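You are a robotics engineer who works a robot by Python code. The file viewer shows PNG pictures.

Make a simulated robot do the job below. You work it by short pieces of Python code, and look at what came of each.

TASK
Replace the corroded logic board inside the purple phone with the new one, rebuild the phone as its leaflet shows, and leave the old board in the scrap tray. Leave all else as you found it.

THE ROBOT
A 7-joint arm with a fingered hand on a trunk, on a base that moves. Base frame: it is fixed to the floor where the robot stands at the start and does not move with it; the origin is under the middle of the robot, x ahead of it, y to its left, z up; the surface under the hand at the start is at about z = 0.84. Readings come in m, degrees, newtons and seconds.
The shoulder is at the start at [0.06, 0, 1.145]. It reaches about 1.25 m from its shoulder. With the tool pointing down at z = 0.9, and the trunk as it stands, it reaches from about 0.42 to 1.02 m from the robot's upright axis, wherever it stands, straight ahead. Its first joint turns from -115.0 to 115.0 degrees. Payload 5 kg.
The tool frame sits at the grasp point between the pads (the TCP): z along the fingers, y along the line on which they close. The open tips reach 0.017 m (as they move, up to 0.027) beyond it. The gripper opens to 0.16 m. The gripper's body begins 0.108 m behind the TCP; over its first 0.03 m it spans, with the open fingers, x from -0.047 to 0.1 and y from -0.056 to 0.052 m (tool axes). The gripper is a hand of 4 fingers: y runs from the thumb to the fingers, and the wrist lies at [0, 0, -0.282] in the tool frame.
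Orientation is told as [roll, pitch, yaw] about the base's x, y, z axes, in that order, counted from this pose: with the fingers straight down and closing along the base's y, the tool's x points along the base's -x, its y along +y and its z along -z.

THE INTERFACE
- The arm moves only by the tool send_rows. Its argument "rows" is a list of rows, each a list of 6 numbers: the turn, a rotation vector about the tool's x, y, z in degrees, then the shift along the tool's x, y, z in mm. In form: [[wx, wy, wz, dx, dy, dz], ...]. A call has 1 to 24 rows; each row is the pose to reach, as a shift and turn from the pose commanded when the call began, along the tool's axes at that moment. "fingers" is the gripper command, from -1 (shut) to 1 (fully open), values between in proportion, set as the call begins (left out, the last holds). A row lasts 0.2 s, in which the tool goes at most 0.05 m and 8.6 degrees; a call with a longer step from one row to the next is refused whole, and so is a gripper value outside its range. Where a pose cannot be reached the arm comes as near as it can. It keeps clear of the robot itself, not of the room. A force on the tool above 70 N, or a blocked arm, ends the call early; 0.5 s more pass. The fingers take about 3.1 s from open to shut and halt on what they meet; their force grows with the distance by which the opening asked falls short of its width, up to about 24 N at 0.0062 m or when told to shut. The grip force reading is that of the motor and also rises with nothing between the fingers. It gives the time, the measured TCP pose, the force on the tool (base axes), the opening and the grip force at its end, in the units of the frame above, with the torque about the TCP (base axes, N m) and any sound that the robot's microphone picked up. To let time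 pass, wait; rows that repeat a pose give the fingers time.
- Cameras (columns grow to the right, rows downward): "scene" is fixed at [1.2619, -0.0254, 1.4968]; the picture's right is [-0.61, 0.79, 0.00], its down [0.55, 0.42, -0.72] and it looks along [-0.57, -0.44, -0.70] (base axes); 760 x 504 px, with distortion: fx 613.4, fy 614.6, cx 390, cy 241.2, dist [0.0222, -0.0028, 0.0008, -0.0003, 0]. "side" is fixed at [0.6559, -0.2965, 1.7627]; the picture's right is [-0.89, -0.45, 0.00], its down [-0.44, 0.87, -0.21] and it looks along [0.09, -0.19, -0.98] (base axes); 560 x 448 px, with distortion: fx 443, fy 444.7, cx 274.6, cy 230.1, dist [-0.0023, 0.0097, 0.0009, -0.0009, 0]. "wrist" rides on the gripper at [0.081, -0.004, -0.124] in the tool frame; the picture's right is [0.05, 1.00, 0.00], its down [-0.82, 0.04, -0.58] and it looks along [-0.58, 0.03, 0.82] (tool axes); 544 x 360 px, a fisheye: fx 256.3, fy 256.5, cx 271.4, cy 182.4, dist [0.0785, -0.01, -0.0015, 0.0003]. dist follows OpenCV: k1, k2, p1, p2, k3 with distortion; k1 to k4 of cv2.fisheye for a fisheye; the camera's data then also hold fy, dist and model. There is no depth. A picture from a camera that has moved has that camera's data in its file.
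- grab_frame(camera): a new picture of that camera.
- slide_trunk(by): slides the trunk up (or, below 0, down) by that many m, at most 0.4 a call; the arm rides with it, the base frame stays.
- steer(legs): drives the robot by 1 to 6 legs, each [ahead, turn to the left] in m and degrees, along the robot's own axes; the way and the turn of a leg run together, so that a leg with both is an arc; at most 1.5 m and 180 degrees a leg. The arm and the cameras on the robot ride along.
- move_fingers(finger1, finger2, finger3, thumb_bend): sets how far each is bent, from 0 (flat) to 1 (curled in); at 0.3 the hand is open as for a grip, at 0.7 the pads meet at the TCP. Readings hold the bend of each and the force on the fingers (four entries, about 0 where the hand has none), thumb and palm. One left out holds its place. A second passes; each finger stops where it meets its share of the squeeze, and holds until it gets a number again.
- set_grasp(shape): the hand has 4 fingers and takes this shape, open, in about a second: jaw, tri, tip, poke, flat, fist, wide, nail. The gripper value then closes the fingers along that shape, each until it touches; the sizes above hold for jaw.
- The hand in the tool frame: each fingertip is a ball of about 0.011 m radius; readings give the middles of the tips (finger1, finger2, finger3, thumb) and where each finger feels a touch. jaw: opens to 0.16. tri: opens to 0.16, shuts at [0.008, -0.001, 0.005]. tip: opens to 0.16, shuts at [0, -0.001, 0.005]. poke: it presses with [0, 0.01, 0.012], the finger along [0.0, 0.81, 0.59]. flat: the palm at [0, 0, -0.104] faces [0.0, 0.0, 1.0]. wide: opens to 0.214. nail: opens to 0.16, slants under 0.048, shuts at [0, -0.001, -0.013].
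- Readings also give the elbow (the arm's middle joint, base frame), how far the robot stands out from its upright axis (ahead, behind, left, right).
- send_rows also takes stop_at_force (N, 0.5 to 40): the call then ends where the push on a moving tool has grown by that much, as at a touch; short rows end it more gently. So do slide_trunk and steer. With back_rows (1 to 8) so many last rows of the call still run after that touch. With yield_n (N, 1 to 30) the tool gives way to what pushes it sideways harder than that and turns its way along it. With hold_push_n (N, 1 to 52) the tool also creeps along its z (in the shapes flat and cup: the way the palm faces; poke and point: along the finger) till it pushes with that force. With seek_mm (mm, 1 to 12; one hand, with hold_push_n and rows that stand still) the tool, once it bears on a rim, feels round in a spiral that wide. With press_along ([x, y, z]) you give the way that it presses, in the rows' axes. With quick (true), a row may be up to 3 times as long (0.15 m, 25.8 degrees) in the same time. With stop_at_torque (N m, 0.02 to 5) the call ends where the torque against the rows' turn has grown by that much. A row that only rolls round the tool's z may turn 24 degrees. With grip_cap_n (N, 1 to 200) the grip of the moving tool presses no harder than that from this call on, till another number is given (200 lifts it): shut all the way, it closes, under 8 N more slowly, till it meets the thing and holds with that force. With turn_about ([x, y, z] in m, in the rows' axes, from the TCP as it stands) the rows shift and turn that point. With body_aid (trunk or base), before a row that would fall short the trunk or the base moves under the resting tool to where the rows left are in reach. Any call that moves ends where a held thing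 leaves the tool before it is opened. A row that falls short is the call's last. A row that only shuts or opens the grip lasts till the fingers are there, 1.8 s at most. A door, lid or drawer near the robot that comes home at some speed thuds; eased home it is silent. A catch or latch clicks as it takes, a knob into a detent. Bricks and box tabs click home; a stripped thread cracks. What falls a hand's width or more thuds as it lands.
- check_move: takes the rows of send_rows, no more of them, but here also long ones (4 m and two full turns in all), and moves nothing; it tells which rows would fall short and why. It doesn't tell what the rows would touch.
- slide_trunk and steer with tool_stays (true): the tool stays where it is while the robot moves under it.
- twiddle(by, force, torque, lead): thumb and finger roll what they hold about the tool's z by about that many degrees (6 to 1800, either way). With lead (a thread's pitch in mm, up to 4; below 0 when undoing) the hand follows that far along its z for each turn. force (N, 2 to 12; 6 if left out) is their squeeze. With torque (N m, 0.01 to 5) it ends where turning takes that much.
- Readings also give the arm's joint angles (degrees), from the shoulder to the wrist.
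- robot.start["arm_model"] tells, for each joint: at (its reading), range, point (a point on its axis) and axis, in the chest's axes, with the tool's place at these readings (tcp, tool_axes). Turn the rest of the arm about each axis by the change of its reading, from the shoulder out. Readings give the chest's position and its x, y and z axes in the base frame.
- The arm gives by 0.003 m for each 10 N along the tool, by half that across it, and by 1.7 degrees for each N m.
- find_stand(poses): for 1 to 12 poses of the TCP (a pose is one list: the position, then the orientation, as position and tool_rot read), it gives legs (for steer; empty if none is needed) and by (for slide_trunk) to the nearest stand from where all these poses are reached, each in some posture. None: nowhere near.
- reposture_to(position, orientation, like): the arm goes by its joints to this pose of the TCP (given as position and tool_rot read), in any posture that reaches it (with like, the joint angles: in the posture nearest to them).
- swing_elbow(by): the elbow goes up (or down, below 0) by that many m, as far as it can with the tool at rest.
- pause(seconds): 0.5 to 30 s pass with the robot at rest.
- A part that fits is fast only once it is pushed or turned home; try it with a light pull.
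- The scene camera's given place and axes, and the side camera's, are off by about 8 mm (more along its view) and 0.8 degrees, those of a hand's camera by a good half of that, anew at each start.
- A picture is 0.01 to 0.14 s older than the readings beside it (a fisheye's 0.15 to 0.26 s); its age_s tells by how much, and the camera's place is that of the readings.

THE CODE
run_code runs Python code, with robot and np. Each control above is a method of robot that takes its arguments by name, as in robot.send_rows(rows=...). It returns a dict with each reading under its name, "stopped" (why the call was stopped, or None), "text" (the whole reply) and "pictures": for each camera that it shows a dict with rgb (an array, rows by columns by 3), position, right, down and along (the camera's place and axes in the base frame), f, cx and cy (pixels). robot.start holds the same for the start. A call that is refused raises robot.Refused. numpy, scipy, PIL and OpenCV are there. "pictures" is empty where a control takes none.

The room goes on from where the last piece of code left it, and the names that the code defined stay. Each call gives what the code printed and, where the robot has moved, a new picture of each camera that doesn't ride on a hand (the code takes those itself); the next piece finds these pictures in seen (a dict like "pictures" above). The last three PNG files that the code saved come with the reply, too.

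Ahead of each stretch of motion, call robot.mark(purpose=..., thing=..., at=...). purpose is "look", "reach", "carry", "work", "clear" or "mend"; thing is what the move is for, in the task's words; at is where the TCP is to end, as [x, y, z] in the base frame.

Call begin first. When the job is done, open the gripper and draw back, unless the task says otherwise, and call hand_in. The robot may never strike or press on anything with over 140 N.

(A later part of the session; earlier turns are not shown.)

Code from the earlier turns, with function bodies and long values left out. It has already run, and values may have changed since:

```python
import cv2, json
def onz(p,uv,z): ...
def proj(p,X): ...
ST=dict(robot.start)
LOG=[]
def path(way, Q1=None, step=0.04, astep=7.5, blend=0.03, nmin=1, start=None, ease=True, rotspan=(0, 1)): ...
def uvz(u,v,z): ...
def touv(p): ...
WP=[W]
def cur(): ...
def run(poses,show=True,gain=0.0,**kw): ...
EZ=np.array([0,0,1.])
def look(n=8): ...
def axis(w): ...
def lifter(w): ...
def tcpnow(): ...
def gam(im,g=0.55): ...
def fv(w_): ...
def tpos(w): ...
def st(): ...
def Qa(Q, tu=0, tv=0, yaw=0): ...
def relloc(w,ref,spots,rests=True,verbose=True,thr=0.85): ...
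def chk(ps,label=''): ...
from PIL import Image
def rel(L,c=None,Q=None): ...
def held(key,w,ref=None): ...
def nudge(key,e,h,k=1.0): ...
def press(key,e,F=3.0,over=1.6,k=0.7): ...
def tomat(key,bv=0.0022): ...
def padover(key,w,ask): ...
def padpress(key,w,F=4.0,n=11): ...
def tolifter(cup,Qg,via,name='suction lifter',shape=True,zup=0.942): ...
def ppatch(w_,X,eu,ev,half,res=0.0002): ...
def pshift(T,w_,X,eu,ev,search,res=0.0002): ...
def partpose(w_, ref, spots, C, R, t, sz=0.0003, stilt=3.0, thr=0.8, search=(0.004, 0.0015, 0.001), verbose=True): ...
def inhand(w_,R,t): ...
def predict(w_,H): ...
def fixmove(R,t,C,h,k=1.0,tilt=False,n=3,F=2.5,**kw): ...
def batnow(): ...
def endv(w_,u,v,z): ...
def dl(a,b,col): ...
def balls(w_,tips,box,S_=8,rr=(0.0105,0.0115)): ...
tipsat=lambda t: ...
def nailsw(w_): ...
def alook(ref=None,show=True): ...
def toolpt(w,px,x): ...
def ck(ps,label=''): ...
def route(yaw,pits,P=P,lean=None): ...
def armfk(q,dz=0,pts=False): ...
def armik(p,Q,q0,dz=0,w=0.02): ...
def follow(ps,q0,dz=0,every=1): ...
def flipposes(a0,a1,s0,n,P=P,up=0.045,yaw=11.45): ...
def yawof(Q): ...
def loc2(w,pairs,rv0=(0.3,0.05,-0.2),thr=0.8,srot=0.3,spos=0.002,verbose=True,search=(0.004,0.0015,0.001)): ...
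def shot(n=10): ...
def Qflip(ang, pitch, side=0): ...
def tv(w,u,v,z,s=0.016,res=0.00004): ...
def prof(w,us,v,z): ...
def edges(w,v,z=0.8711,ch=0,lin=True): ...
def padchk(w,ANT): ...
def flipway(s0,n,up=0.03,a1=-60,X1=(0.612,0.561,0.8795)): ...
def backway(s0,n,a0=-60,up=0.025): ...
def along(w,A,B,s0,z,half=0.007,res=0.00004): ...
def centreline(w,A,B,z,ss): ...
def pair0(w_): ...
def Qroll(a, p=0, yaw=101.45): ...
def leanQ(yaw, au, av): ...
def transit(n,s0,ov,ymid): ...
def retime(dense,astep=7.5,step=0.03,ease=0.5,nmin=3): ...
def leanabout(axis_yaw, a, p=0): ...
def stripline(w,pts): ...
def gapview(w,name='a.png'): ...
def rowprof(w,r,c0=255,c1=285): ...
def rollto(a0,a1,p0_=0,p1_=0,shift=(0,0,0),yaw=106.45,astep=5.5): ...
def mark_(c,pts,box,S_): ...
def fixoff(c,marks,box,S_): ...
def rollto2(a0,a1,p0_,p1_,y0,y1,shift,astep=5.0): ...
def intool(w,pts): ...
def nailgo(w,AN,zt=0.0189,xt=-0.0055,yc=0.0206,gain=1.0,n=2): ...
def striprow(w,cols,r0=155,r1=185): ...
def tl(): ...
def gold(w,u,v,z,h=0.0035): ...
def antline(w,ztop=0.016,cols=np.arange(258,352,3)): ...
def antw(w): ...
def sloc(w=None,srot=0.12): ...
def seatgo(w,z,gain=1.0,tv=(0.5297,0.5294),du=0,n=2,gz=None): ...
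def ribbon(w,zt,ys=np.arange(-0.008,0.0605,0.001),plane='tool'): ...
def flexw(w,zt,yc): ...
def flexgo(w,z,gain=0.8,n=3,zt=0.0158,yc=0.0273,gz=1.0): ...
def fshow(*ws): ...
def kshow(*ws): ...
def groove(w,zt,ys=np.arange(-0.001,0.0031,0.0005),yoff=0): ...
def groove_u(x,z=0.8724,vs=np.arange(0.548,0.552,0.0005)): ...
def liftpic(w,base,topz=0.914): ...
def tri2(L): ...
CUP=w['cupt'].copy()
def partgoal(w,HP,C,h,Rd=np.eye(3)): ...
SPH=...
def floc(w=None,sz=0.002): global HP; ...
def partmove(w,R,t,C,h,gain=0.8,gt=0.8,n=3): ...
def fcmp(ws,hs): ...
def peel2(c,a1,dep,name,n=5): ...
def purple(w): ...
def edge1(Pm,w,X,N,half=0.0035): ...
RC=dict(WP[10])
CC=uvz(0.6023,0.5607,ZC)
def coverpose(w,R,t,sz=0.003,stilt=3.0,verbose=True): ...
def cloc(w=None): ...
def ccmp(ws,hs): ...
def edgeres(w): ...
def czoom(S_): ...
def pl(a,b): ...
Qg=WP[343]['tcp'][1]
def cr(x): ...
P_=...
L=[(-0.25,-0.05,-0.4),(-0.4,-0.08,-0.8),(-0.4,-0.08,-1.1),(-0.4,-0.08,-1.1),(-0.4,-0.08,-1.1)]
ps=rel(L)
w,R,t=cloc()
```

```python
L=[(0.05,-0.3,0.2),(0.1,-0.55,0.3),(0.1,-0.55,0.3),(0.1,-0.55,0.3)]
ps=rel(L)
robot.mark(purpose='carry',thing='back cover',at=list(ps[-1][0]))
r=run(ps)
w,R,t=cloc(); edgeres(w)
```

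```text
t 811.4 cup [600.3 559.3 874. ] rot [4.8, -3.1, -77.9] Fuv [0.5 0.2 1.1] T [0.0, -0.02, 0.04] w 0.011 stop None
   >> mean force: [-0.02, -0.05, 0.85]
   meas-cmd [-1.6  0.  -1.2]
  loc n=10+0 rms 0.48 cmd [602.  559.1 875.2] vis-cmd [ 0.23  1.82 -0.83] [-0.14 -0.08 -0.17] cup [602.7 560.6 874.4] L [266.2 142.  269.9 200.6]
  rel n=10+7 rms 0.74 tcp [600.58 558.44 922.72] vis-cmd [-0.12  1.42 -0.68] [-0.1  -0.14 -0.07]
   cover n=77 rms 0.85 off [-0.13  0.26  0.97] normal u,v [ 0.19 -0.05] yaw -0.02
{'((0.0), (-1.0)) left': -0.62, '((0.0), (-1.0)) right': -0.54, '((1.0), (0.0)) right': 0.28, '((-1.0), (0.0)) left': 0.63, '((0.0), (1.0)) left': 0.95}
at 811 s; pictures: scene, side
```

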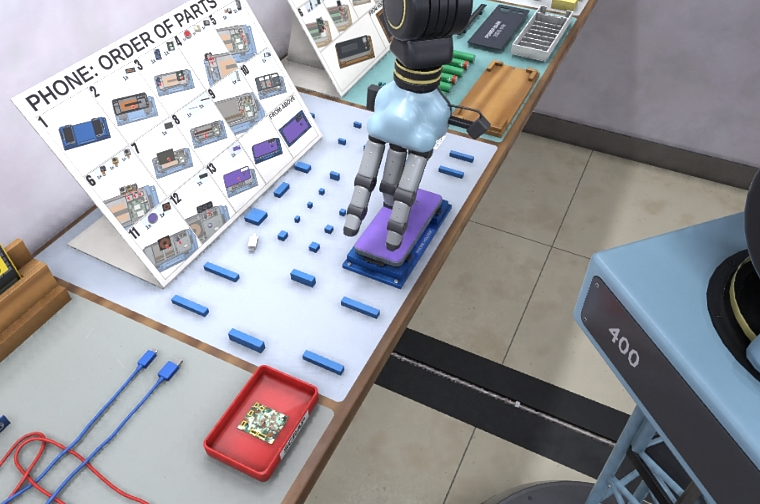

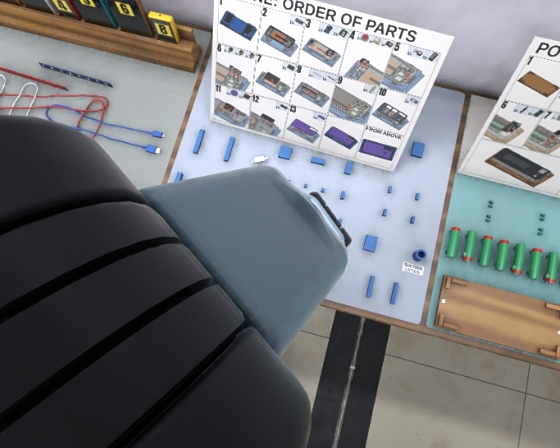

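```python
L=[(0.05,-0.3,0.1),(0.1,-0.55,0.2),(0.1,-0.55,0.2),(0.1,-0.55,0.2)]
ps=rel(L)
robot.mark(purpose='carry',thing='back cover',at=list(ps[-1][0]))
r=run(ps)
w,R,t=cloc(); edgeres(w)
```

```text
t 812.3 cup [601.7 559.8 873.9] rot [4.8, -3.1, -77.9] Fuv [-0.1 -0.2  0.4] T [0.01, 0.04, 0.0] w 0.011 stop None
   >> mean force: [0.37, 0.36, 0.18]
   meas-cmd [-0.3  1.  -1.5]
  loc n=10+0 rms 0.56 cmd [602.1 558.5 875.4] vis-cmd [-0.38  1.47 -1.05] [-0.21 -0.14 -0.11] cup [602.3 559.9 874.4] L [266.3 142.3 269.9 200.4]
  rel n=10+7 rms 0.71 tcp [600.24 557.75 922.8 ] vis-cmd [-0.56  1.28 -0.8 ] [-0.1  -0.17 -0.06]
   cover n=77 rms 0.79 off [-0.4  -0.13  1.15] normal u,v [0.17 0.13] yaw 0.08
{'((0.0), (-1.0)) left': -0.37, '((0.0), (-1.0)) right': -0.23, '((1.0), (0.0)) right': 0.12, '((-1.0), (0.0)) left': 0.9, '((0.0), (1.0)) left': 0.79}
at 812 s; pictures: scene, side
```

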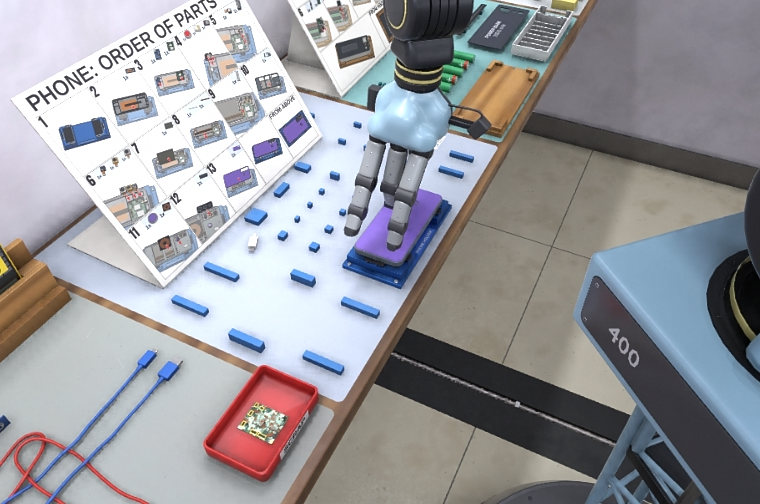

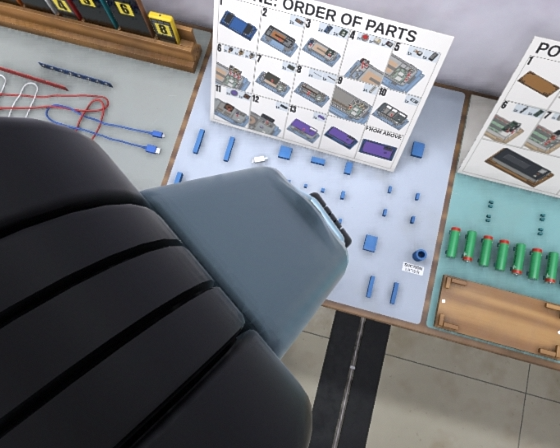

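```python
L=[(0.5,0.0,-0.1),(0.9,0.05,-0.2),(0.9,0.05,-0.2),(0.9,0.05,-0.2)]
ps=rel(L)
robot.mark(purpose='carry',thing='back cover',at=list(ps[-1][0]))
r=run(ps)
w,R,t=cloc(); edgeres(w)
```

```text
t 813.2 cup [602.6 558.6 873.9] rot [4.8, -3.1, -77.9] Fuv [-0.5 -0.2  1.3] T [0.0, 0.02, 0.0] w 0.011 stop None
   >> mean force: [-0.01, -0.42, 0.83]
   meas-cmd [-0.3 -0.3 -1.3]
  loc n=10+0 rms 0.63 cmd [603.  558.6 875.2] vis-cmd [-0.22  0.74 -0.96] [-0.25 -0.1  -0.13] cup [603.1 559.5 874.3] L [266.  142.5 270.  200.4]
  rel n=10+8 rms 1.35 tcp [601.33 557.12 922.84] vis-cmd [-0.37  0.6  -0.56] [-0.1  -0.14 -0.1 ]
   cover n=77 rms 0.64 off [ 0.25 -0.37  1.17] normal u,v [0.14 0.08] yaw -0.03
{'((0.0), (-1.0)) left': -0.06, '((0.0), (-1.0)) right': -0.01, '((1.0), (0.0)) right': 0.76, '((-1.0), (0.0)) left': 0.28, '((0.0), (1.0)) left': 0.43}
at 813 s; pictures: scene, side
```

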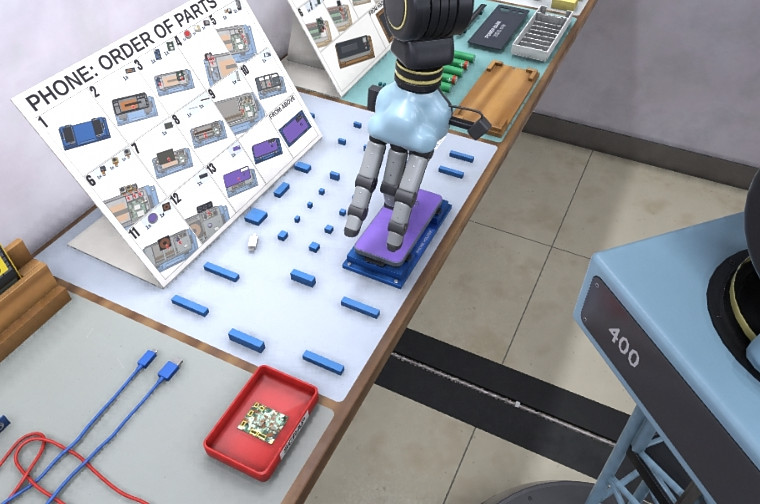

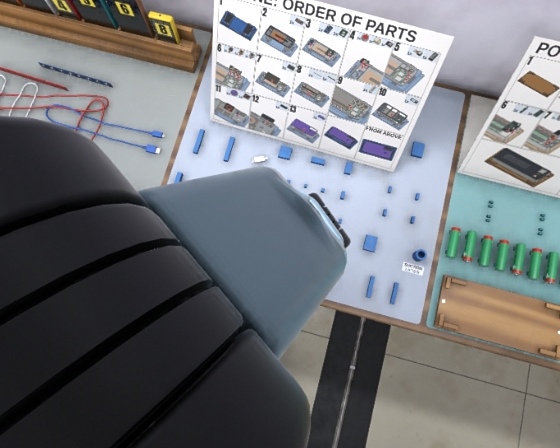

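```python
L=[(-0.1,0.2,-0.2),(-0.15,0.3,-0.5),(-0.15,0.3,-0.5),(-0.15,0.3,-0.5)]
ps=rel(L)
robot.mark(purpose='work',thing='back cover',at=list(ps[-1][0]))
r=run(ps)
w,R,t=cloc(); edgeres(w)
```

```text
t 814.1 cup [601.8 559.3 874.4] rot [4.8, -3.1, -77.9] Fuv [ 1.  -0.4  0.5] T [0.03, 0.01, 0.03] w 0.011 stop None
   >> mean force: [-0.13, 0.41, 0.03]
   meas-cmd [-1.   0.2 -0.3]
  loc n=10+0 rms 0.48 cmd [602.8 558.9 874.7] vis-cmd [-0.58  1.08 -0.41] [-0.17 -0.07 -0.17] cup [602.8 560.  874.4] L [266.2 142.4 270.  200.4]
  rel n=10+8 rms 1.47 tcp [600.71 557.47 922.63] vis-cmd [-0.84  0.65 -0.27] [-0.14 -0.11 -0.07]
   cover n=77 rms 0.78 off [-0.25 -0.16  0.96] normal u,v [0.16 0.  ] yaw -0.01
{'((0.0), (-1.0)) left': -0.18, '((0.0), (-1.0)) right': -0.13, '((1.0), (0.0)) right': 0.17, '((-1.0), (0.0)) left': 0.68, '((0.0), (1.0)) left': 0.52}
at 814 s; pictures: scene, side
```

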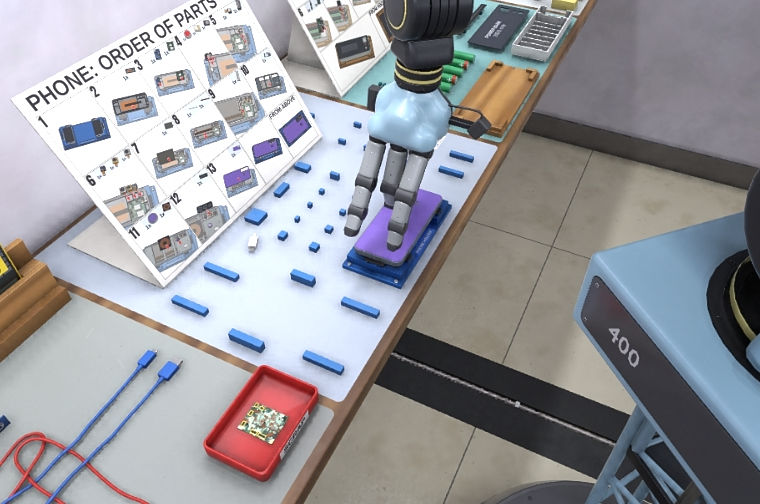

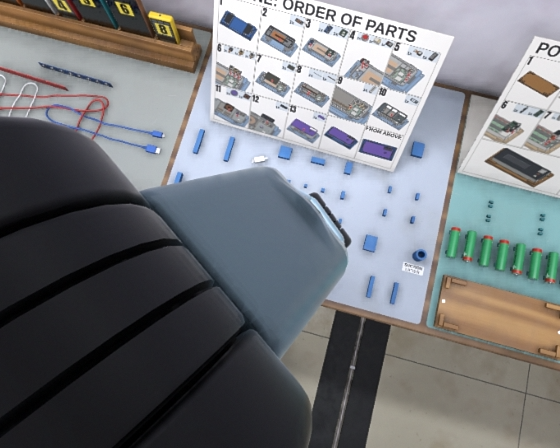

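```python
L=[(0.2,0,-0.5),(0.35,-0.03,-1.1),(0.4,-0.05,-1.7),(0.4,-0.05,-2.2),(0.4,-0.05,-2.2),(0.4,-0.05,-2.2)]
ps=rel(L)
robot.mark(purpose='work',thing='back cover',at=list(ps[-1][0]))
r=run(ps)
w,R,t=cloc(); edgeres(w); czoom([RC,WP[343],w])
```

```text
t 815.4 cup [602.9 559.5 874.5] rot [4.8, -3.1, -77.9] Fuv [-0.   0.2  2.9] T [0.0, 0.05, 0.01] w 0.0112 stop None
   >> mean force: [-0.08, -0.51, 2.99]
   meas-cmd [-0.1  0.4  1.1]
  loc n=10+0 rms 0.57 cmd [603.2 558.8 872.5] vis-cmd [0.13 0.62 1.1 ] [-0.27 -0.06 -0.15] cup [603.5 559.7 873.7] L [265.7 142.6 270.5 200.7]
  rel n=10+7 rms 0.52 tcp [601.93 557.18 922.21] vis-cmd [-0.02  0.41  1.51] [-0.13 -0.09 -0.09]
   cover n=77 rms 0.61 off [ 0.36 -0.41  0.91] normal u,v [0.18 0.29] yaw -0.01
{'((0.0), (-1.0)) left': 0.01, '((0.0), (-1.0)) right': 0.09, '((1.0), (0.0)) right': 0.69, '((-1.0), (0.0)) left': 0.13, '((0.0), (1.0)) left': 0.26}
at 815 s; pictures: scene, side, a.png
```

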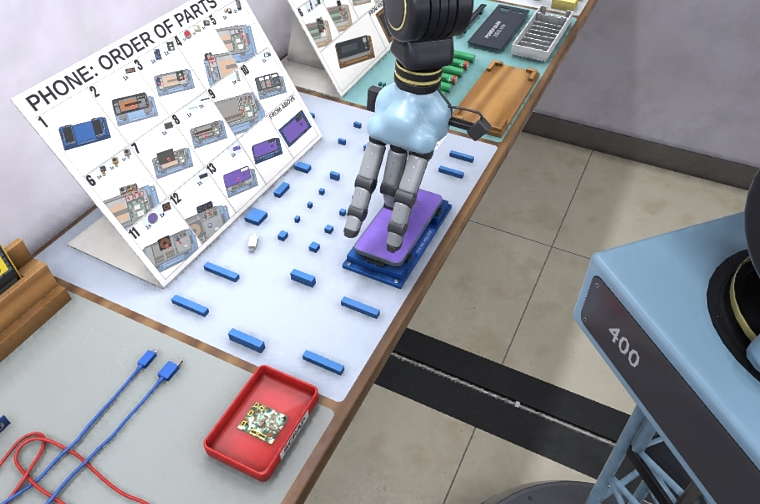

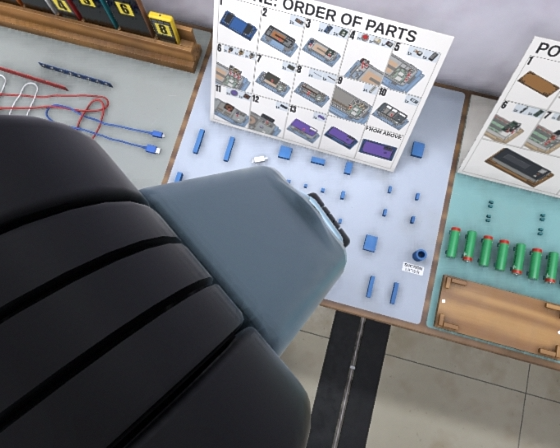

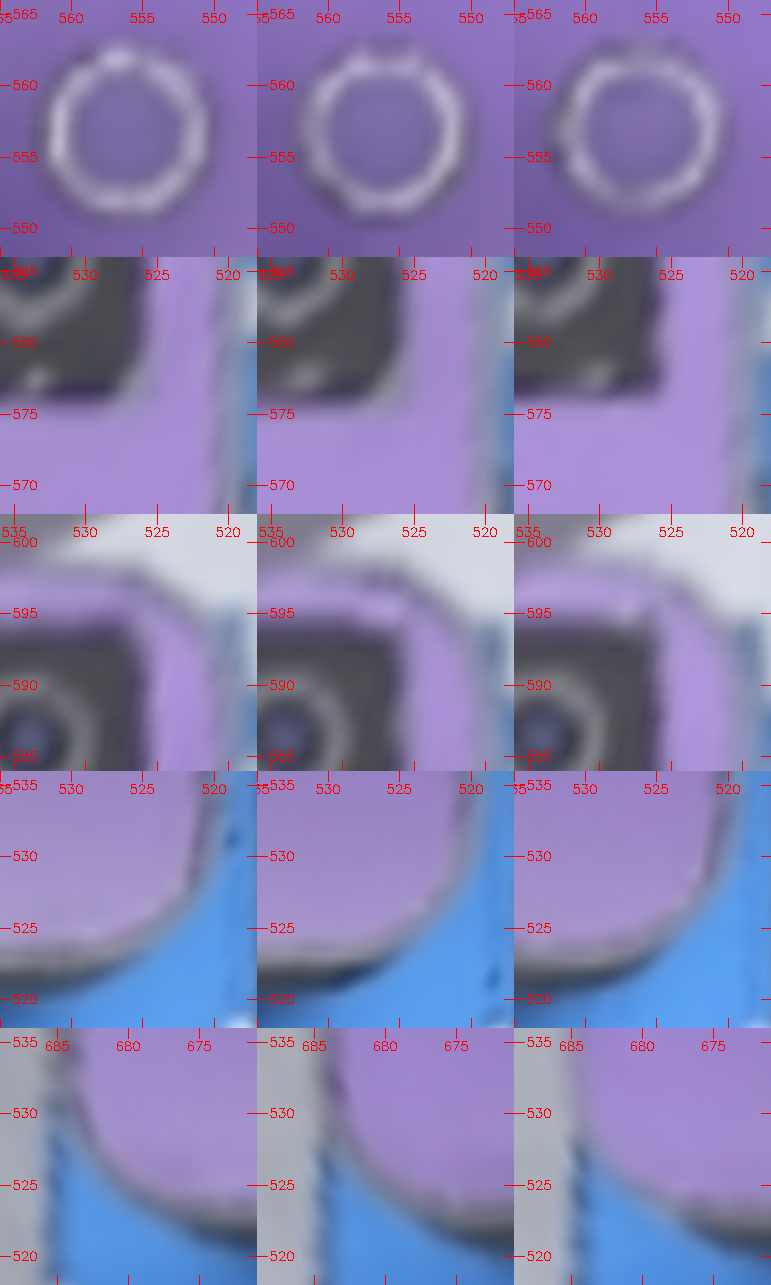

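```python
seenw={}
for x in LOG:
    if x['shape']=='tip' and x['width']>0.015:
        k=round(x['width'],3)
        if k not in seenw: seenw[k]=(x['fingertips'],x['bend'])
for k in sorted(seenw): print(k,seenw[k])
print('axis',axis(w)[0], 'cupt',w['cupt'], 'CUP',CUP, 'cup',w['cup'])
print(SPH)
pv,Qv=w['vis']
for nm,tp in zip(('f1','f2','f3','th'),ST['fingertips']): print(nm,np.round(touv(pv+Qv@np.array(tp))*1000,1))
```

```text
0.015 ([[0.0298, 0.1224, -0.0128], [-0.0004, 0.0173, 0.0058], [-0.0301, 0.1253, -0.0141], [-0.0002, -0.0202, 0.0045]], [0.03, 0.66, 0.01, 0.66])
0.017 ([[0.0298, 0.1224, -0.0128], [-0.0004, 0.0173, 0.0058], [-0.0301, 0.1253, -0.0141], [-0.0001, -0.0205, 0.0037]], [0.03, 0.66, 0.01, 0.65])
0.018 ([[0.0305, 0.1244, -0.014], [-0.0001, 0.0201, 0.0066], [-0.03, 0.1261, -0.0149], [0.0002, -0.0221, 0.0047]], [0.01, 0.65, 0.01, 0.66])
0.02 ([[0.0292, 0.1253, -0.0147], [0.0003, 0.0204, 0.0062], [-0.0299, 0.1224, -0.0122], [0.0006, -0.0223, 0.0045]], [0.01, 0.65, 0.03, 0.65])
0.021 ([[0.0294, 0.1238, -0.0138], [-0.0002, 0.0147, 0.0044], [-0.0301, 0.119, -0.0102], [0.0002, -0.0215, 0.0035]], [0.02, 0.68, 0.05, 0.65])
0.022 ([[0.0292, 0.1252, -0.015], [0.0004, 0.0214, 0.006], [-0.0298, 0.1244, -0.0152], [-0.0002, -0.0243, 0.0042]], [0.01, 0.65, 0.01, 0.64])
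0.024 ([[0.03, 0.1243, -0.0153], [-0.0003, 0.0222, 0.006], [-0.0303, 0.1229, -0.0128], [0.0002, -0.0246, 0.0041]], [0.02, 0.64, 0.02, 0.64])
0.025 ([[0.03, 0.1201, -0.0096], [0.0007, 0.023, 0.0057], [-0.0296, 0.1194, -0.0099], [0.0, -0.0253, 0.0033]], [0.05, 0.64, 0.05, 0.64])
0.029 ([[0.0301, 0.1243, -0.0138], [0.0004, 0.0254, 0.0062], [-0.0294, 0.1223, -0.0129], [0.0004, -0.0275, 0.0042]], [0.02, 0.63, 0.02, 0.63])
0.03 ([[0.0297, 0.1251, -0.015], [0.0004, 0.0259, 0.0061], [-0.03, 0.1249, -0.0157], [-0.0003, -0.028, 0.0033]], [0.01, 0.62, 0.01, 0.62])
0.031 ([[0.0297, 0.1251, -0.015], [-0.0002, 0.0216, 0.005], [-0.0304, 0.1241, -0.015], [0.0006, -0.0274, 0.0028]], [0.01, 0.65, 0.02, 0.62])
0.033 ([[0.0306, 0.124, -0.0138], [0.0, 0.0258, 0.0066], [-0.0298, 0.1243, -0.0151], [0.0004, -0.0305, 0.004]], [0.02, 0.62, 0.02, 0.61])
0.034 ([[0.0298, 0.1254, -0.0144], [0.0002, 0.0282, 0.0061], [-0.0299, 0.1255, -0.015], [0.0002, -0.0299, 0.004]], [0.01, 0.61, 0.02, 0.62])
0.04 ([[0.0302, 0.122, -0.0131], [0.0, 0.0307, 0.006], [-0.0301, 0.1241, -0.0143], [0.0004, -0.0327, 0.0049]], [0.03, 0.6, 0.02, 0.6])
0.046 ([[0.0298, 0.1229, -0.014], [-0.0003, 0.0305, 0.0064], [-0.0298, 0.1232, -0.0143], [0.0001, -0.0375, 0.0042]], [0.02, 0.6, 0.02, 0.57])
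0.084 ([[0.0297, 0.1251, -0.015], [-0.0001, 0.053, 0.0067], [-0.0297, 0.1233, -0.0147], [0.0, -0.0549, 0.0043]], [0.01, 0.49, 0.02, 0.49])
0.159 ([[0.03, 0.1231, -0.0138], [0.0003, 0.0881, 0.007], [-0.0295, 0.1231, -0.0118], [0.0, -0.0886, 0.0054]], [0.03, 0.31, 0.02, 0.32])
0.16 ([[0.0293, 0.1219, -0.0117], [0.001, 0.0901, 0.0059], [-0.0293, 0.1222, -0.012], [-0.0005, -0.0933, 0.005]], [0.03, 0.3, 0.03, 0.27])
axis [-0.5   1.82] cupt [ 0.0001 -0.0027  0.0481] CUP [ 0.0003 -0.0029  0.0481] cup [0.6035 0.5597 0.8737]
[(0.59, 0.5196, 0.8498, 0.004), (0.605, 0.5196, 0.8498, 0.004), (0.62, 0.5196, 0.8498, 0.004), (0.5074, 0.5227, 0.8505, 0.004), (0.507, 0.5984, 0.85, 0.004), (0.6965, 0.5165, 0.8505, 0.003), (0.5035, 0.515, 0.85, 0.004), (0.546, 0.5165, 0.868, 0.003), (0.657, 0.5165, 0.868, 0.003)]
f1 [695.5 525.7 925. ]
f2 [616.2 557.3 918.4]
f3 [704.1 585.3 930. ]
th [585.8 558.4 917.4]
at 815 s; pictures: none, as the robot has not moved
```

```python
GRIP0=cur(); WG0=w
Qp=Qa(Qg,-2.9,0,0)
for nm,tp in (('f2',[0,0.0307,0.006]),('th',[0,-0.0327,0.0045]),('f1',[0.03,0.123,-0.014])): print(nm,np.round(touv(Qp@np.array(tp))*1000,1))
p0=cur()[0]; goal=uvz(0.6030,0.5595,0.8965)
ps=[(p0,Qg)]*3+path([goal],Qp,step=0.008,rotspan=(0.1,0.9))
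ps+=ps[-1:]*1
print(len(ps)); chk(ps)
robot.mark(purpose='reach',thing='back cover',at=list(goal))
HELD=False
r=run(ps,fingers=fv(0.040)); st()
w=look(14); relloc(w,RC,SPH); R,t=coverpose(w,np.eye(3),CC+EZ*0.0009); edgeres(w)
Image.fromarray(cv2.resize(np.clip(w['rgb'],0,255).astype(np.uint8),None,fx=2,fy=2,interpolation=cv2.INTER_CUBIC)).save('a.png')
pv,Qv=w['vis']
for nm,tp in zip(('f1','f2','f3','th'),ST['fingertips']): print(nm,np.round(touv(pv+Qv@np.array(tp))*1000,1))
```

```text
f2 [30.9 -0.3 -4.9]
th [-32.5   0.8  -5.6]
f1 [121.9 -32.8  16.8]
9
 every row is in reach
t 818.7 cup [602.8 562.9 847.1] rot [1.9, -3.3, -77.7] Fuv [ 0.  -1.  -0.5] T [-0.01, -0.03, 0.02] w 0.039 stop None
   meas-cmd [ 1.1  0.9 -1.2]
   tips [0.0007, 0.0294, 0.0061] [-0.0001, -0.0323, 0.0037] touch None ff [0.0, 0.0, 0.0, 0.0, 0.1, 0.0] 0.0 bend [0.02, 0.6, 0.01, 0.6] idle [0.0306, 0.1239, -0.0151]
  loc n=9+0 rms 0.89 cmd [601.8 561.5 848.3] vis-cmd [ 0.7   1.1  -0.32] [-0.47 -0.03 -0.18]
  rel n=7+6 rms 1.26 tcp [603.54 560.08 896.79] vis-cmd [0.54 0.58 0.29] [-0.29 -0.09 -0.13]
   cover n=63 rms 1.42 off [ 0.38 -0.47  1.44] normal u,v [0.17 0.34] yaw -0.02
{'((0.0), (-1.0)) left': -0.2, '((0.0), (-1.0)) right': -0.16, '((1.0), (0.0)) right': 1.1, '((-1.0), (0.0)) left': 0.55, '((0.0), (1.0)) left': -0.06}
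f1 [726.4 526.8 914.6]
f2 [633.1 559.2 891.7]
f3 [727.2 587.  917.4]
th [571.4 560.9 892. ]
at 819 s; pictures: scene, side, a.png
```

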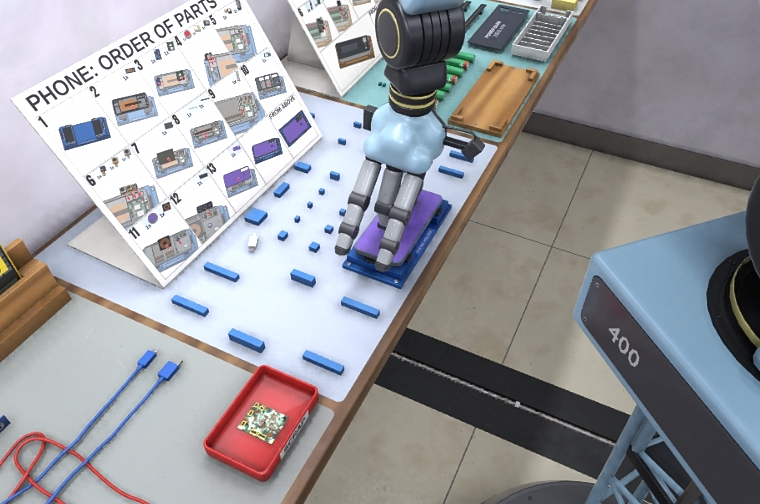

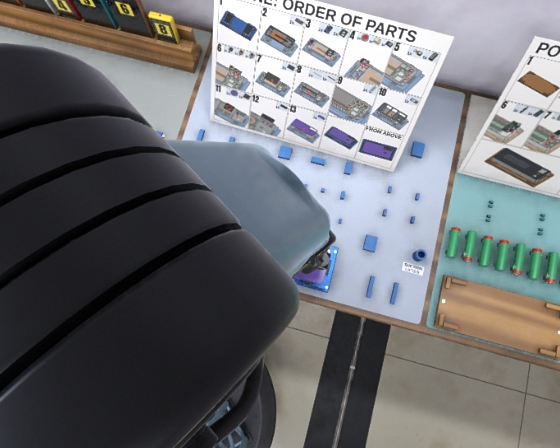

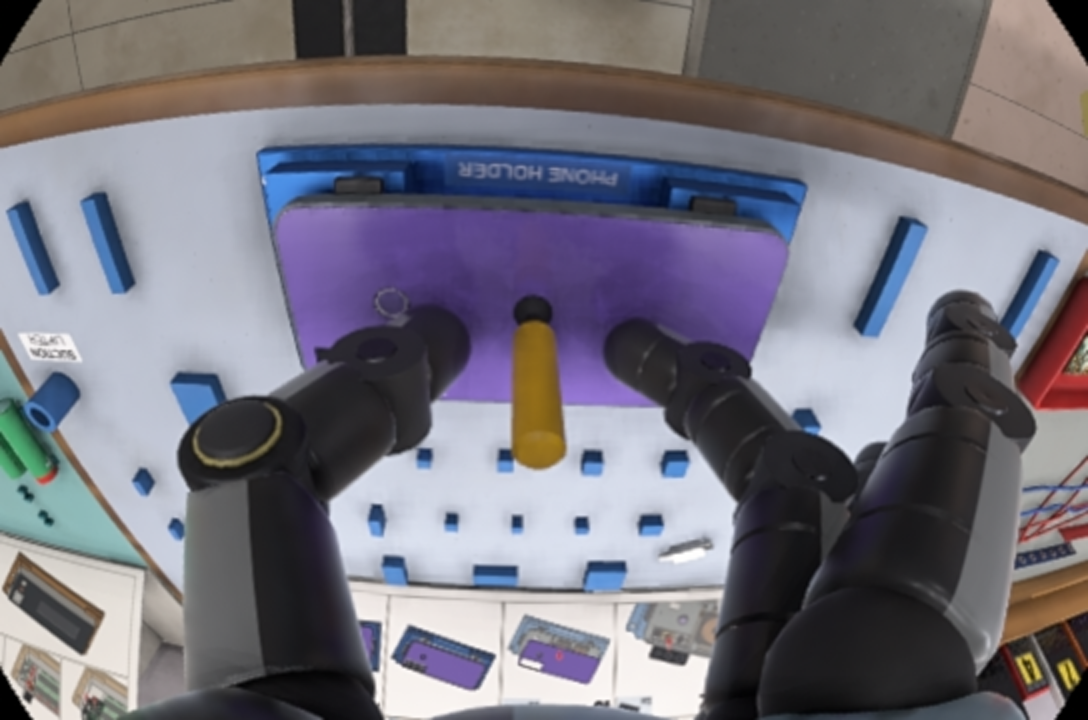

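```python
WL0=w
L=[(0,0,-1.5),(0,0,-2.5),(0,0,-3.3),(0,0,-4.0),(0,0,-4.7),(0,0,-5.4),(0,0,-6.1),(0,0,-6.8)]
ps=rel(L)
robot.mark(purpose='reach',thing='back cover',at=list(ps[4][0]))
r=run(ps,stop_at_force=2.5); st()
def cl2(z=0.0009):
    w=look(14); relloc(w,RC,SPH); R,t=coverpose(w,np.eye(3),CC+EZ*z); edgeres(w)
    Image.fromarray(cv2.resize(np.clip(w['rgb'],0,255).astype(np.uint8)[50:250,100:440],None,fx=4,fy=4,interpolation=cv2.INTER_CUBIC)).save('b.png')
    return w,R,t
w,R,t=cl2(); print(tcpnow())
```

```text
t 820.0 cup [602.3 561.9 844.9] rot [1.8, -3.3, -77.7] Fuv [ 0.4  0.3 -0.7] T [0.03, 0.0, 0.0] w 0.0389 stop stopped in row 4: the force on the tool changed by as much as was asked; the commanded pose now lies on the row's line, as far along as the tool got
   >> heard: snap
   >> stopped in row 4: the force on the tool changed by as much as was asked; the commanded pose now lies on the row's line, as far along as the tool got
   tips [0.0007, 0.0294, 0.0061] [-0.0001, -0.0323, 0.0037] touch None ff [0.1, 0.0, 0.0, 0.0, 0.2, 0.1] 0.0 bend [0.02, 0.6, 0.01, 0.6] idle [0.0306, 0.1239, -0.0151]
  loc n=10+0 rms 0.38 cmd [601.8 561.5 844.9] vis-cmd [-0.17  1.45  0.4 ] [-0.53  0.05 -0.08]
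  rel n=7+5 rms 1.06 tcp [602.9  560.49 894.14] vis-cmd [-0.1   0.99  1.04] [-0.31 -0.02 -0.07]
   cover n=63 rms 1.60 off [-0.26 -0.22  0.38] normal u,v [-0.28  0.32] yaw 0.19
{'((0.0), (-1.0)) left': -0.09, '((0.0), (-1.0)) right': 0.07, '((1.0), (0.0)) right': 0.23, '((-1.0), (0.0)) left': 0.33, '((0.0), (1.0)) left': -0.8}
[0.603  0.5595 0.8931]
at 820 s; pictures: scene, side, b.png
```

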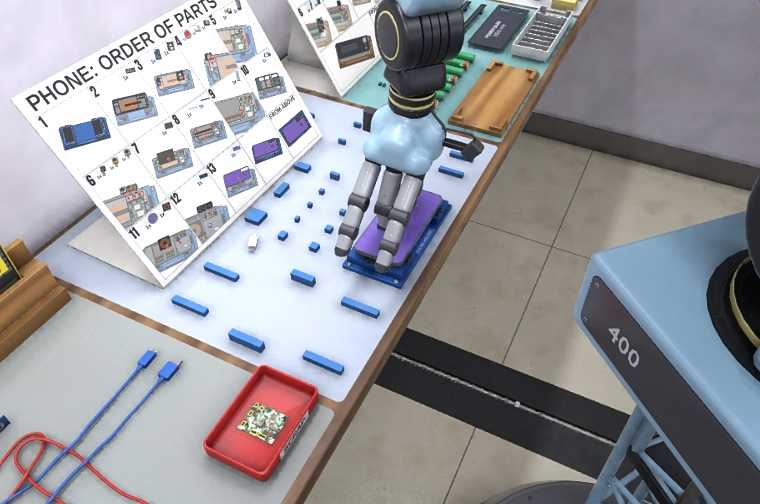

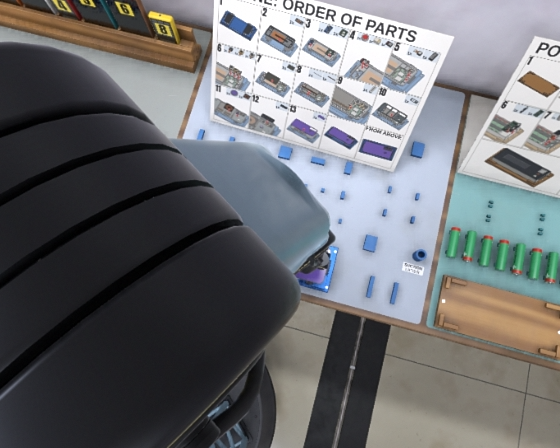

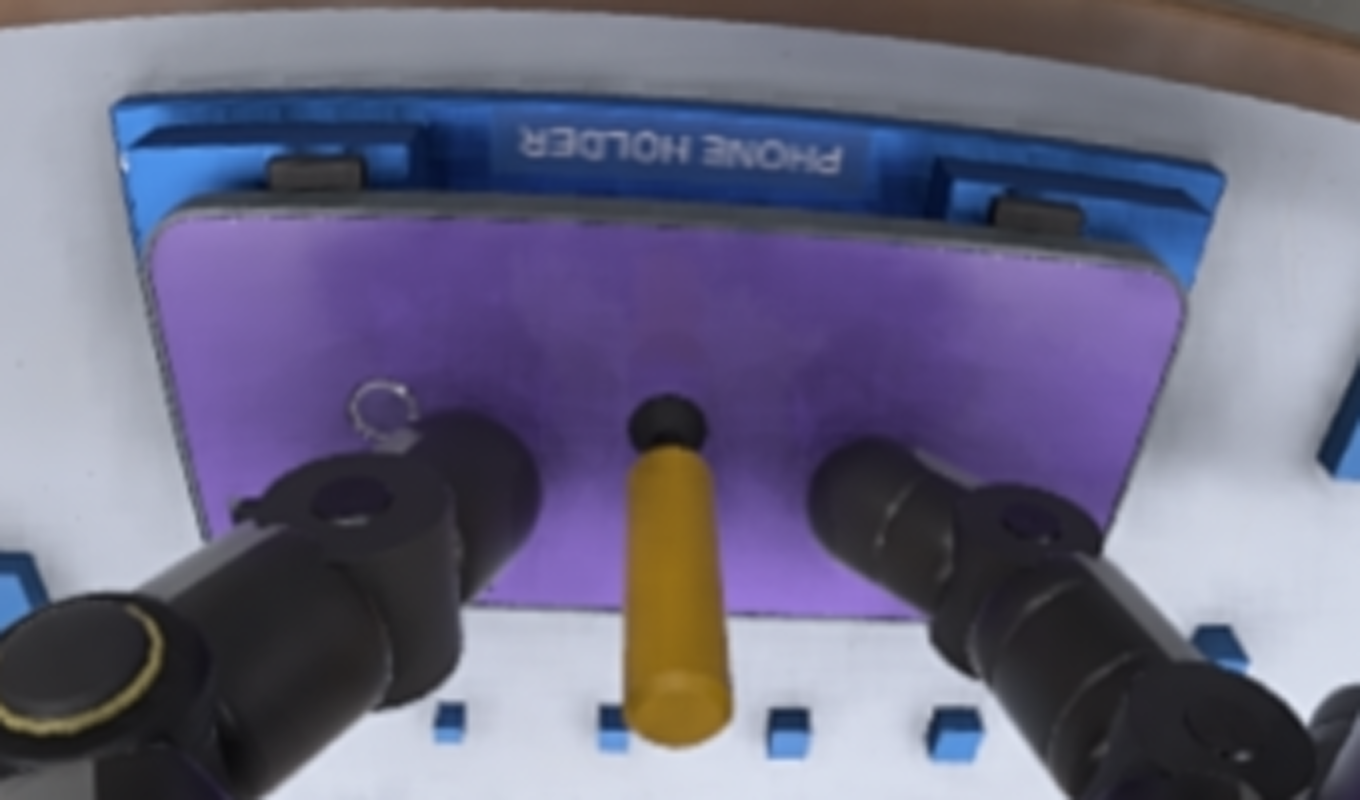

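```python
WS0=w
im=gam(cv2.resize(np.clip(w['rgb'],0,255).astype(np.uint8)[140:250,240:300],None,fx=10,fy=10,interpolation=cv2.INTER_CUBIC),0.8)
L=lifter(w); print(L)
g=w['rgb'].astype(float); y=g[...,0]+0.5*g[...,1]-g[...,2]
for row in (166,175,190,205,215,222,228):
    pr=y[row,245:295]; h=(pr.max()+np.median(np.r_[pr[:5],pr[-5:]]))/2; k=np.nonzero(pr>h)[0]; a,b=k[0],k[-1]
    xa=245+a-(pr[a]-h)/(pr[a]-pr[a-1]); xb=245+b+(pr[b]-h)/(pr[b]-pr[b+1]); print(row,round(xa,2),round(xb,2),round((xa+xb)/2,2),round(xb-xa,2))
Image.fromarray(im).save('a.png')
for z in (0.8753,0.880,0.9192,0.9328): print(z,proj(w,uvz(0.6031,0.5600,z))[0].round(2))
```

```text
[267.0451 161.1032 268.4282 217.3125]
166 258.7 275.67 267.18 16.98
175 256.87 277.26 267.06 20.39
190 256.51 278.41 267.46 21.9
205 257.32 278.46 267.89 21.15
215 257.14 279.14 268.14 22.0
222 257.69 280.76 269.23 23.07
228 256.67 281.42 269.04 24.76
0.8753 [267.65 159.24]
0.88 [267.78 163.28]
0.9192 [269.23 205.89]
0.9328 [269.9  225.49]
at 820 s; pictures: a.png
```

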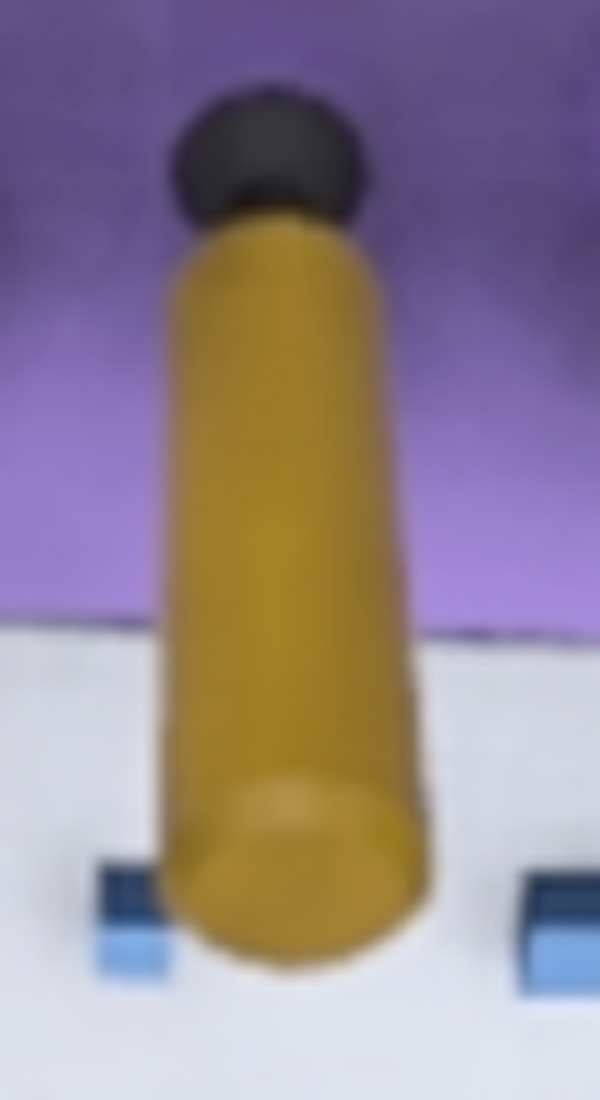

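```python
top_=onz(w,(269.1,226.6),0.9328)[0]; ft=onz(w,(266.7,156.3),0.8757)[0]
print(touv(top_)*1000,touv(ft)*1000)
X=ft+(top_-ft)*(0.9190-0.8757)/(0.9328-0.8757); print(touv(X)*1000)
pt=X-Qp@np.array([0.0,-0.0013,0.0045]); print('tcp true',touv(pt)*1000)
print('earlier grip: tcp',tpos(WG0)*1000,'pinch centre',touv(WG0['vis'][0]+WG0['vis'][1]@np.array([-0.0004,-0.0013,0.0042]))*1000)
for i in (319,320,321,322,323): 
    x=WP[i]; print(i,np.round(touv(x['tcp'][0])*1000,1), x.get('L'))
```

```text
[602.7717 560.8087 932.8   ] [602.3153 557.5188 875.7   ]
[602.6614 560.0136 919.    ]
tcp true [603.8001 559.7771 923.5373]
earlier grip: tcp [601.9332 557.1789 922.2068] pinch centre [601.0092 557.8103 917.9362]
319 [770.5 660.1 904.2] [265.9034 141.9244 268.9484 199.5625]
320 [770.5 660.1 922.2] [265.7089 142.029  268.9575 199.3824]
321 [566.3 567.5 931.3] [265.5694 142.0642 268.9993 199.4375]
322 [566.2 567.8 925.5] [265.5781 142.0652 269.0437 199.4375]
323 [566.  567.8 920.4] [266.0037 142.5532 269.0242 199.5625]
at 820 s; pictures: none, as the robot has not moved
```

```python
L0=WG0['L']; t0=onz(WG0,(L0[2]-0.3,L0[3]-7.3),0.9337)[0]; print('top then',touv(t0)*1000,'now',touv(top_)*1000)
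pc0=WG0['vis'][0]+WG0['vis'][1]@np.array([-0.0004,-0.0013,0.0042])
pc1=pc0+(top_-t0)*[0.5,0.5,1]
pt=pc1-Qp@np.array([-0.0004,-0.0013,0.0042]); print(touv(pt)*1000)
goal=pt-uvz(-0.0002,0.0007,-0.0003)
ps=path([goal],Qp,step=0.009); ps+=ps[-1:]*2; print(len(ps))
robot.mark(purpose='reach',thing='suction lifter',at=list(goal))
r=run(ps,fingers=fv(0.022)); st()
w=look(14); relloc(w,RC,SPH); R,t=coverpose(w,np.eye(3),CC); edgeres(w); print(lifter(w),L0,WP[319]['L'])
Image.fromarray(np.hstack([cr(WP[318]),cr(WP[319]),cr(w)])).save('b.png')
czoom([RC,w])
```

```text
top then [602.6348 559.8647 933.7   ] now [602.7717 560.8087 932.8   ]
[602.2205 557.6605 921.2549]
7
t 821.4 cup [600.9 559.3 876.3] rot [1.8, -3.3, -77.7] Fuv [ 0.5  0.3 -0.3] T [0.01, 0.01, -0.01] w 0.0206 stop None
   >> mean force: [0.41, -0.1, 0.46]
   meas-cmd [-0.2 -0.1  2.9]
   tips [0.0001, 0.0223, 0.0058] [-0.0002, -0.0238, 0.0046] touch None ff [0.0, 0.1, 0.0, 0.0, 0.0, 0.0] 0.1 bend [0.02, 0.64, 0.01, 0.65] idle [0.0306, 0.1239, -0.0151]
  loc n=10+0 rms 0.43 cmd [601.2 559.  873.4] vis-cmd [-0.31  0.58  1.43] [-0.45  0.02 -0.13]
  rel n=10+8 rms 1.58 tcp [601.98 557.06 923.13] vis-cmd [-0.44  0.1   1.57] [-0.39 -0.02 -0.05]
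   cover n=77 rms 0.98 off [-0.05 -0.04  0.03] normal u,v [-0.09  0.07] yaw 0.18
{'((0.0), (-1.0)) left': -0.09, '((0.0), (-1.0)) right': 0.11, '((1.0), (0.0)) right': 0.01, '((-1.0), (0.0)) left': 0.05, '((0.0), (1.0)) left': 0.11}
[267.6053 141.7642 269.1274 199.4375] [265.6995 142.5903 270.5166 200.6875] [265.9034 141.9244 268.9484 199.5625]
at 821 s; pictures: scene, side, b.png, a.png
```

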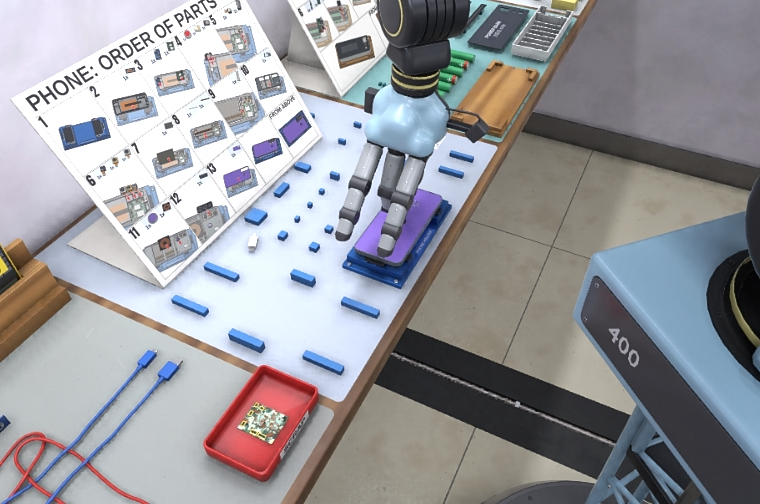

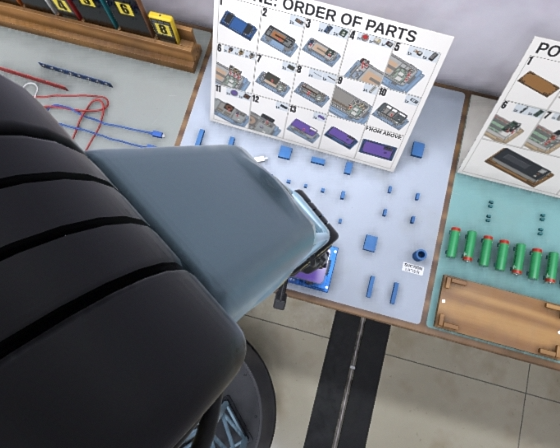

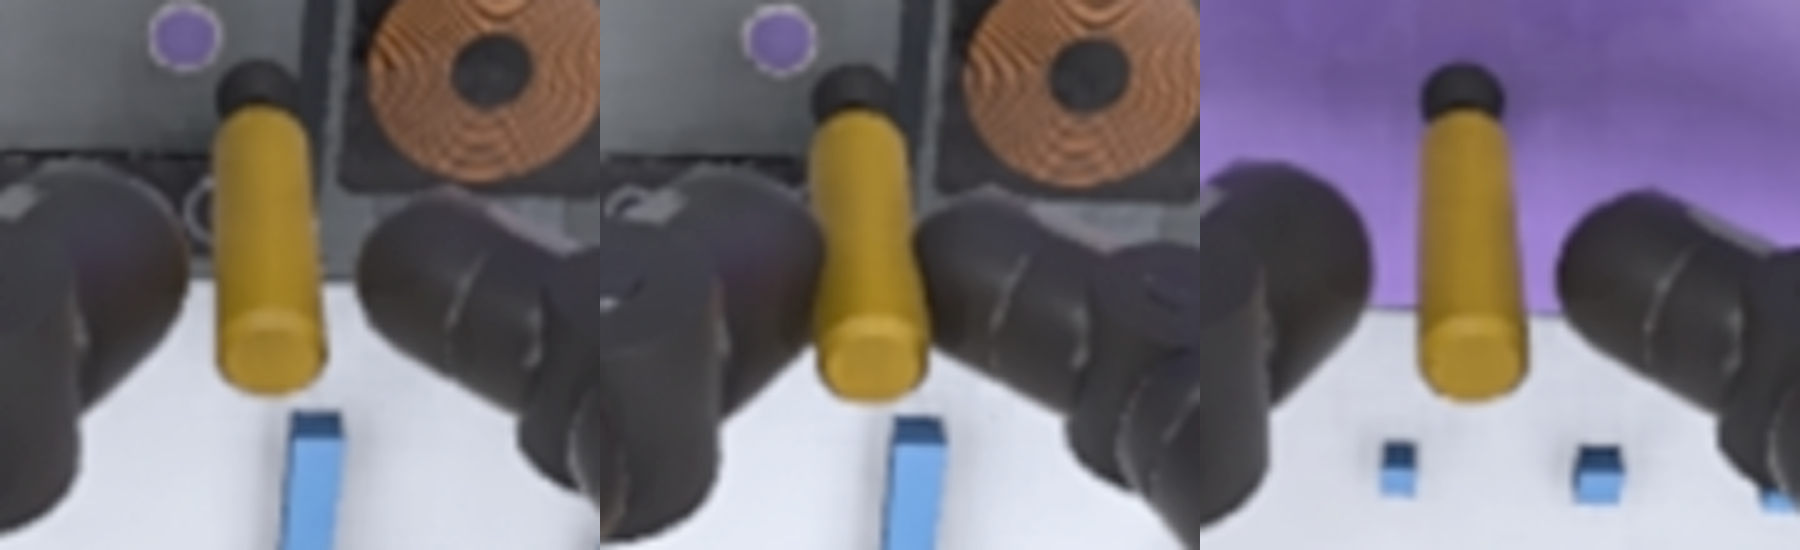

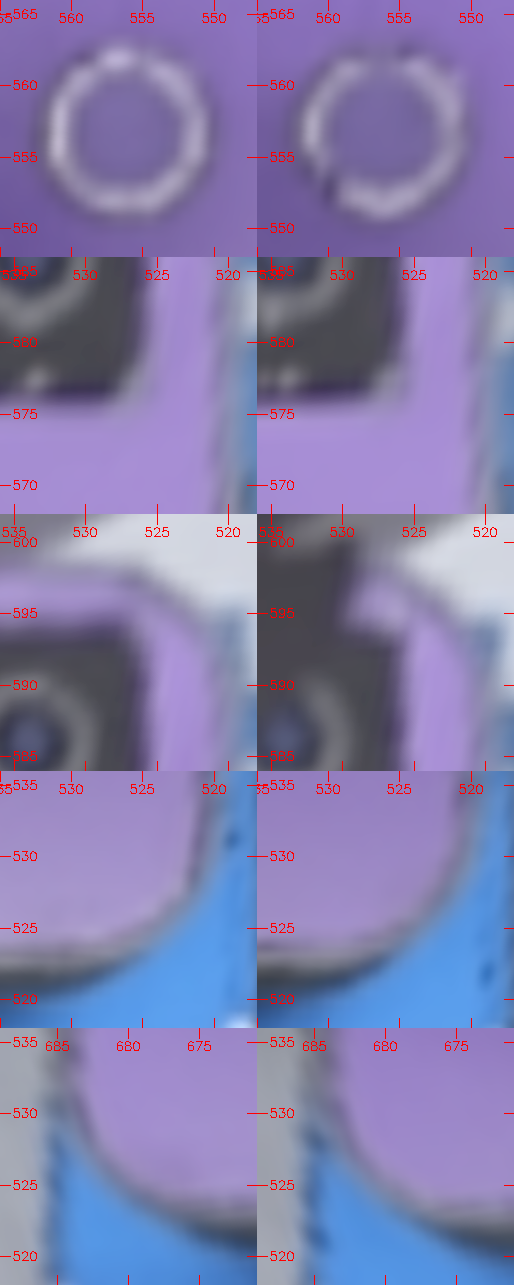

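```python
WS1=w; Lq=lifter(w); print(touv(onz(w,(Lq[2]-0.3,Lq[3]-7.3),0.9328)[0])*1000)
ps=rel([(0.2,0.9,-0.8)]*6)
robot.mark(purpose='reach',thing='suction lifter',at=list(ps[-1][0]))
r=run(ps,fingers=-1,grip_cap_n=16); st()
w=look(14); relloc(w,RC,SPH); print(lifter(w))
Image.fromarray(np.hstack([cr(WP[319]),cr(w)])).save('b.png')
```

```text
[602.5852 560.3296 932.8   ]
t 823.1 cup [600.4 561.1 873.6] rot [1.9, -3.3, -77.7] Fuv [0.3 0.1 0. ] T [0.0, 0.0, 0.01] w 0.0098 stop None
   >> mean force: [0.58, -0.01, 0.04]
   meas-cmd [-0.9  0.7  1. ]
   tips [0.0001, 0.0139, 0.0055] [0.0008, -0.0161, 0.0026] touch [None, [-0.0002, 0.0063, 0.005], None, [-0.0002, -0.006, 0.0044]] ff [0.0, 13.9, 0.1, 0.0, 13.2, 0.1] 16.2 bend [0.17, 0.69, 0.18, 0.67] idle [0.0299, 0.1071, -0.0021]
  loc n=10+0 rms 0.64 cmd [601.4 559.9 872.6] vis-cmd [-1.08  0.66  1.17] [-0.48 -0.03 -0.1 ]
  rel n=10+8 rms 0.85 tcp [601.53 558.22 922.2 ] vis-cmd [-1.09  0.36  1.44] [-0.34 -0.04 -0.07]
[267.898  141.1472 269.2097 199.0625]
at 823 s; pictures: scene, side, b.png
```

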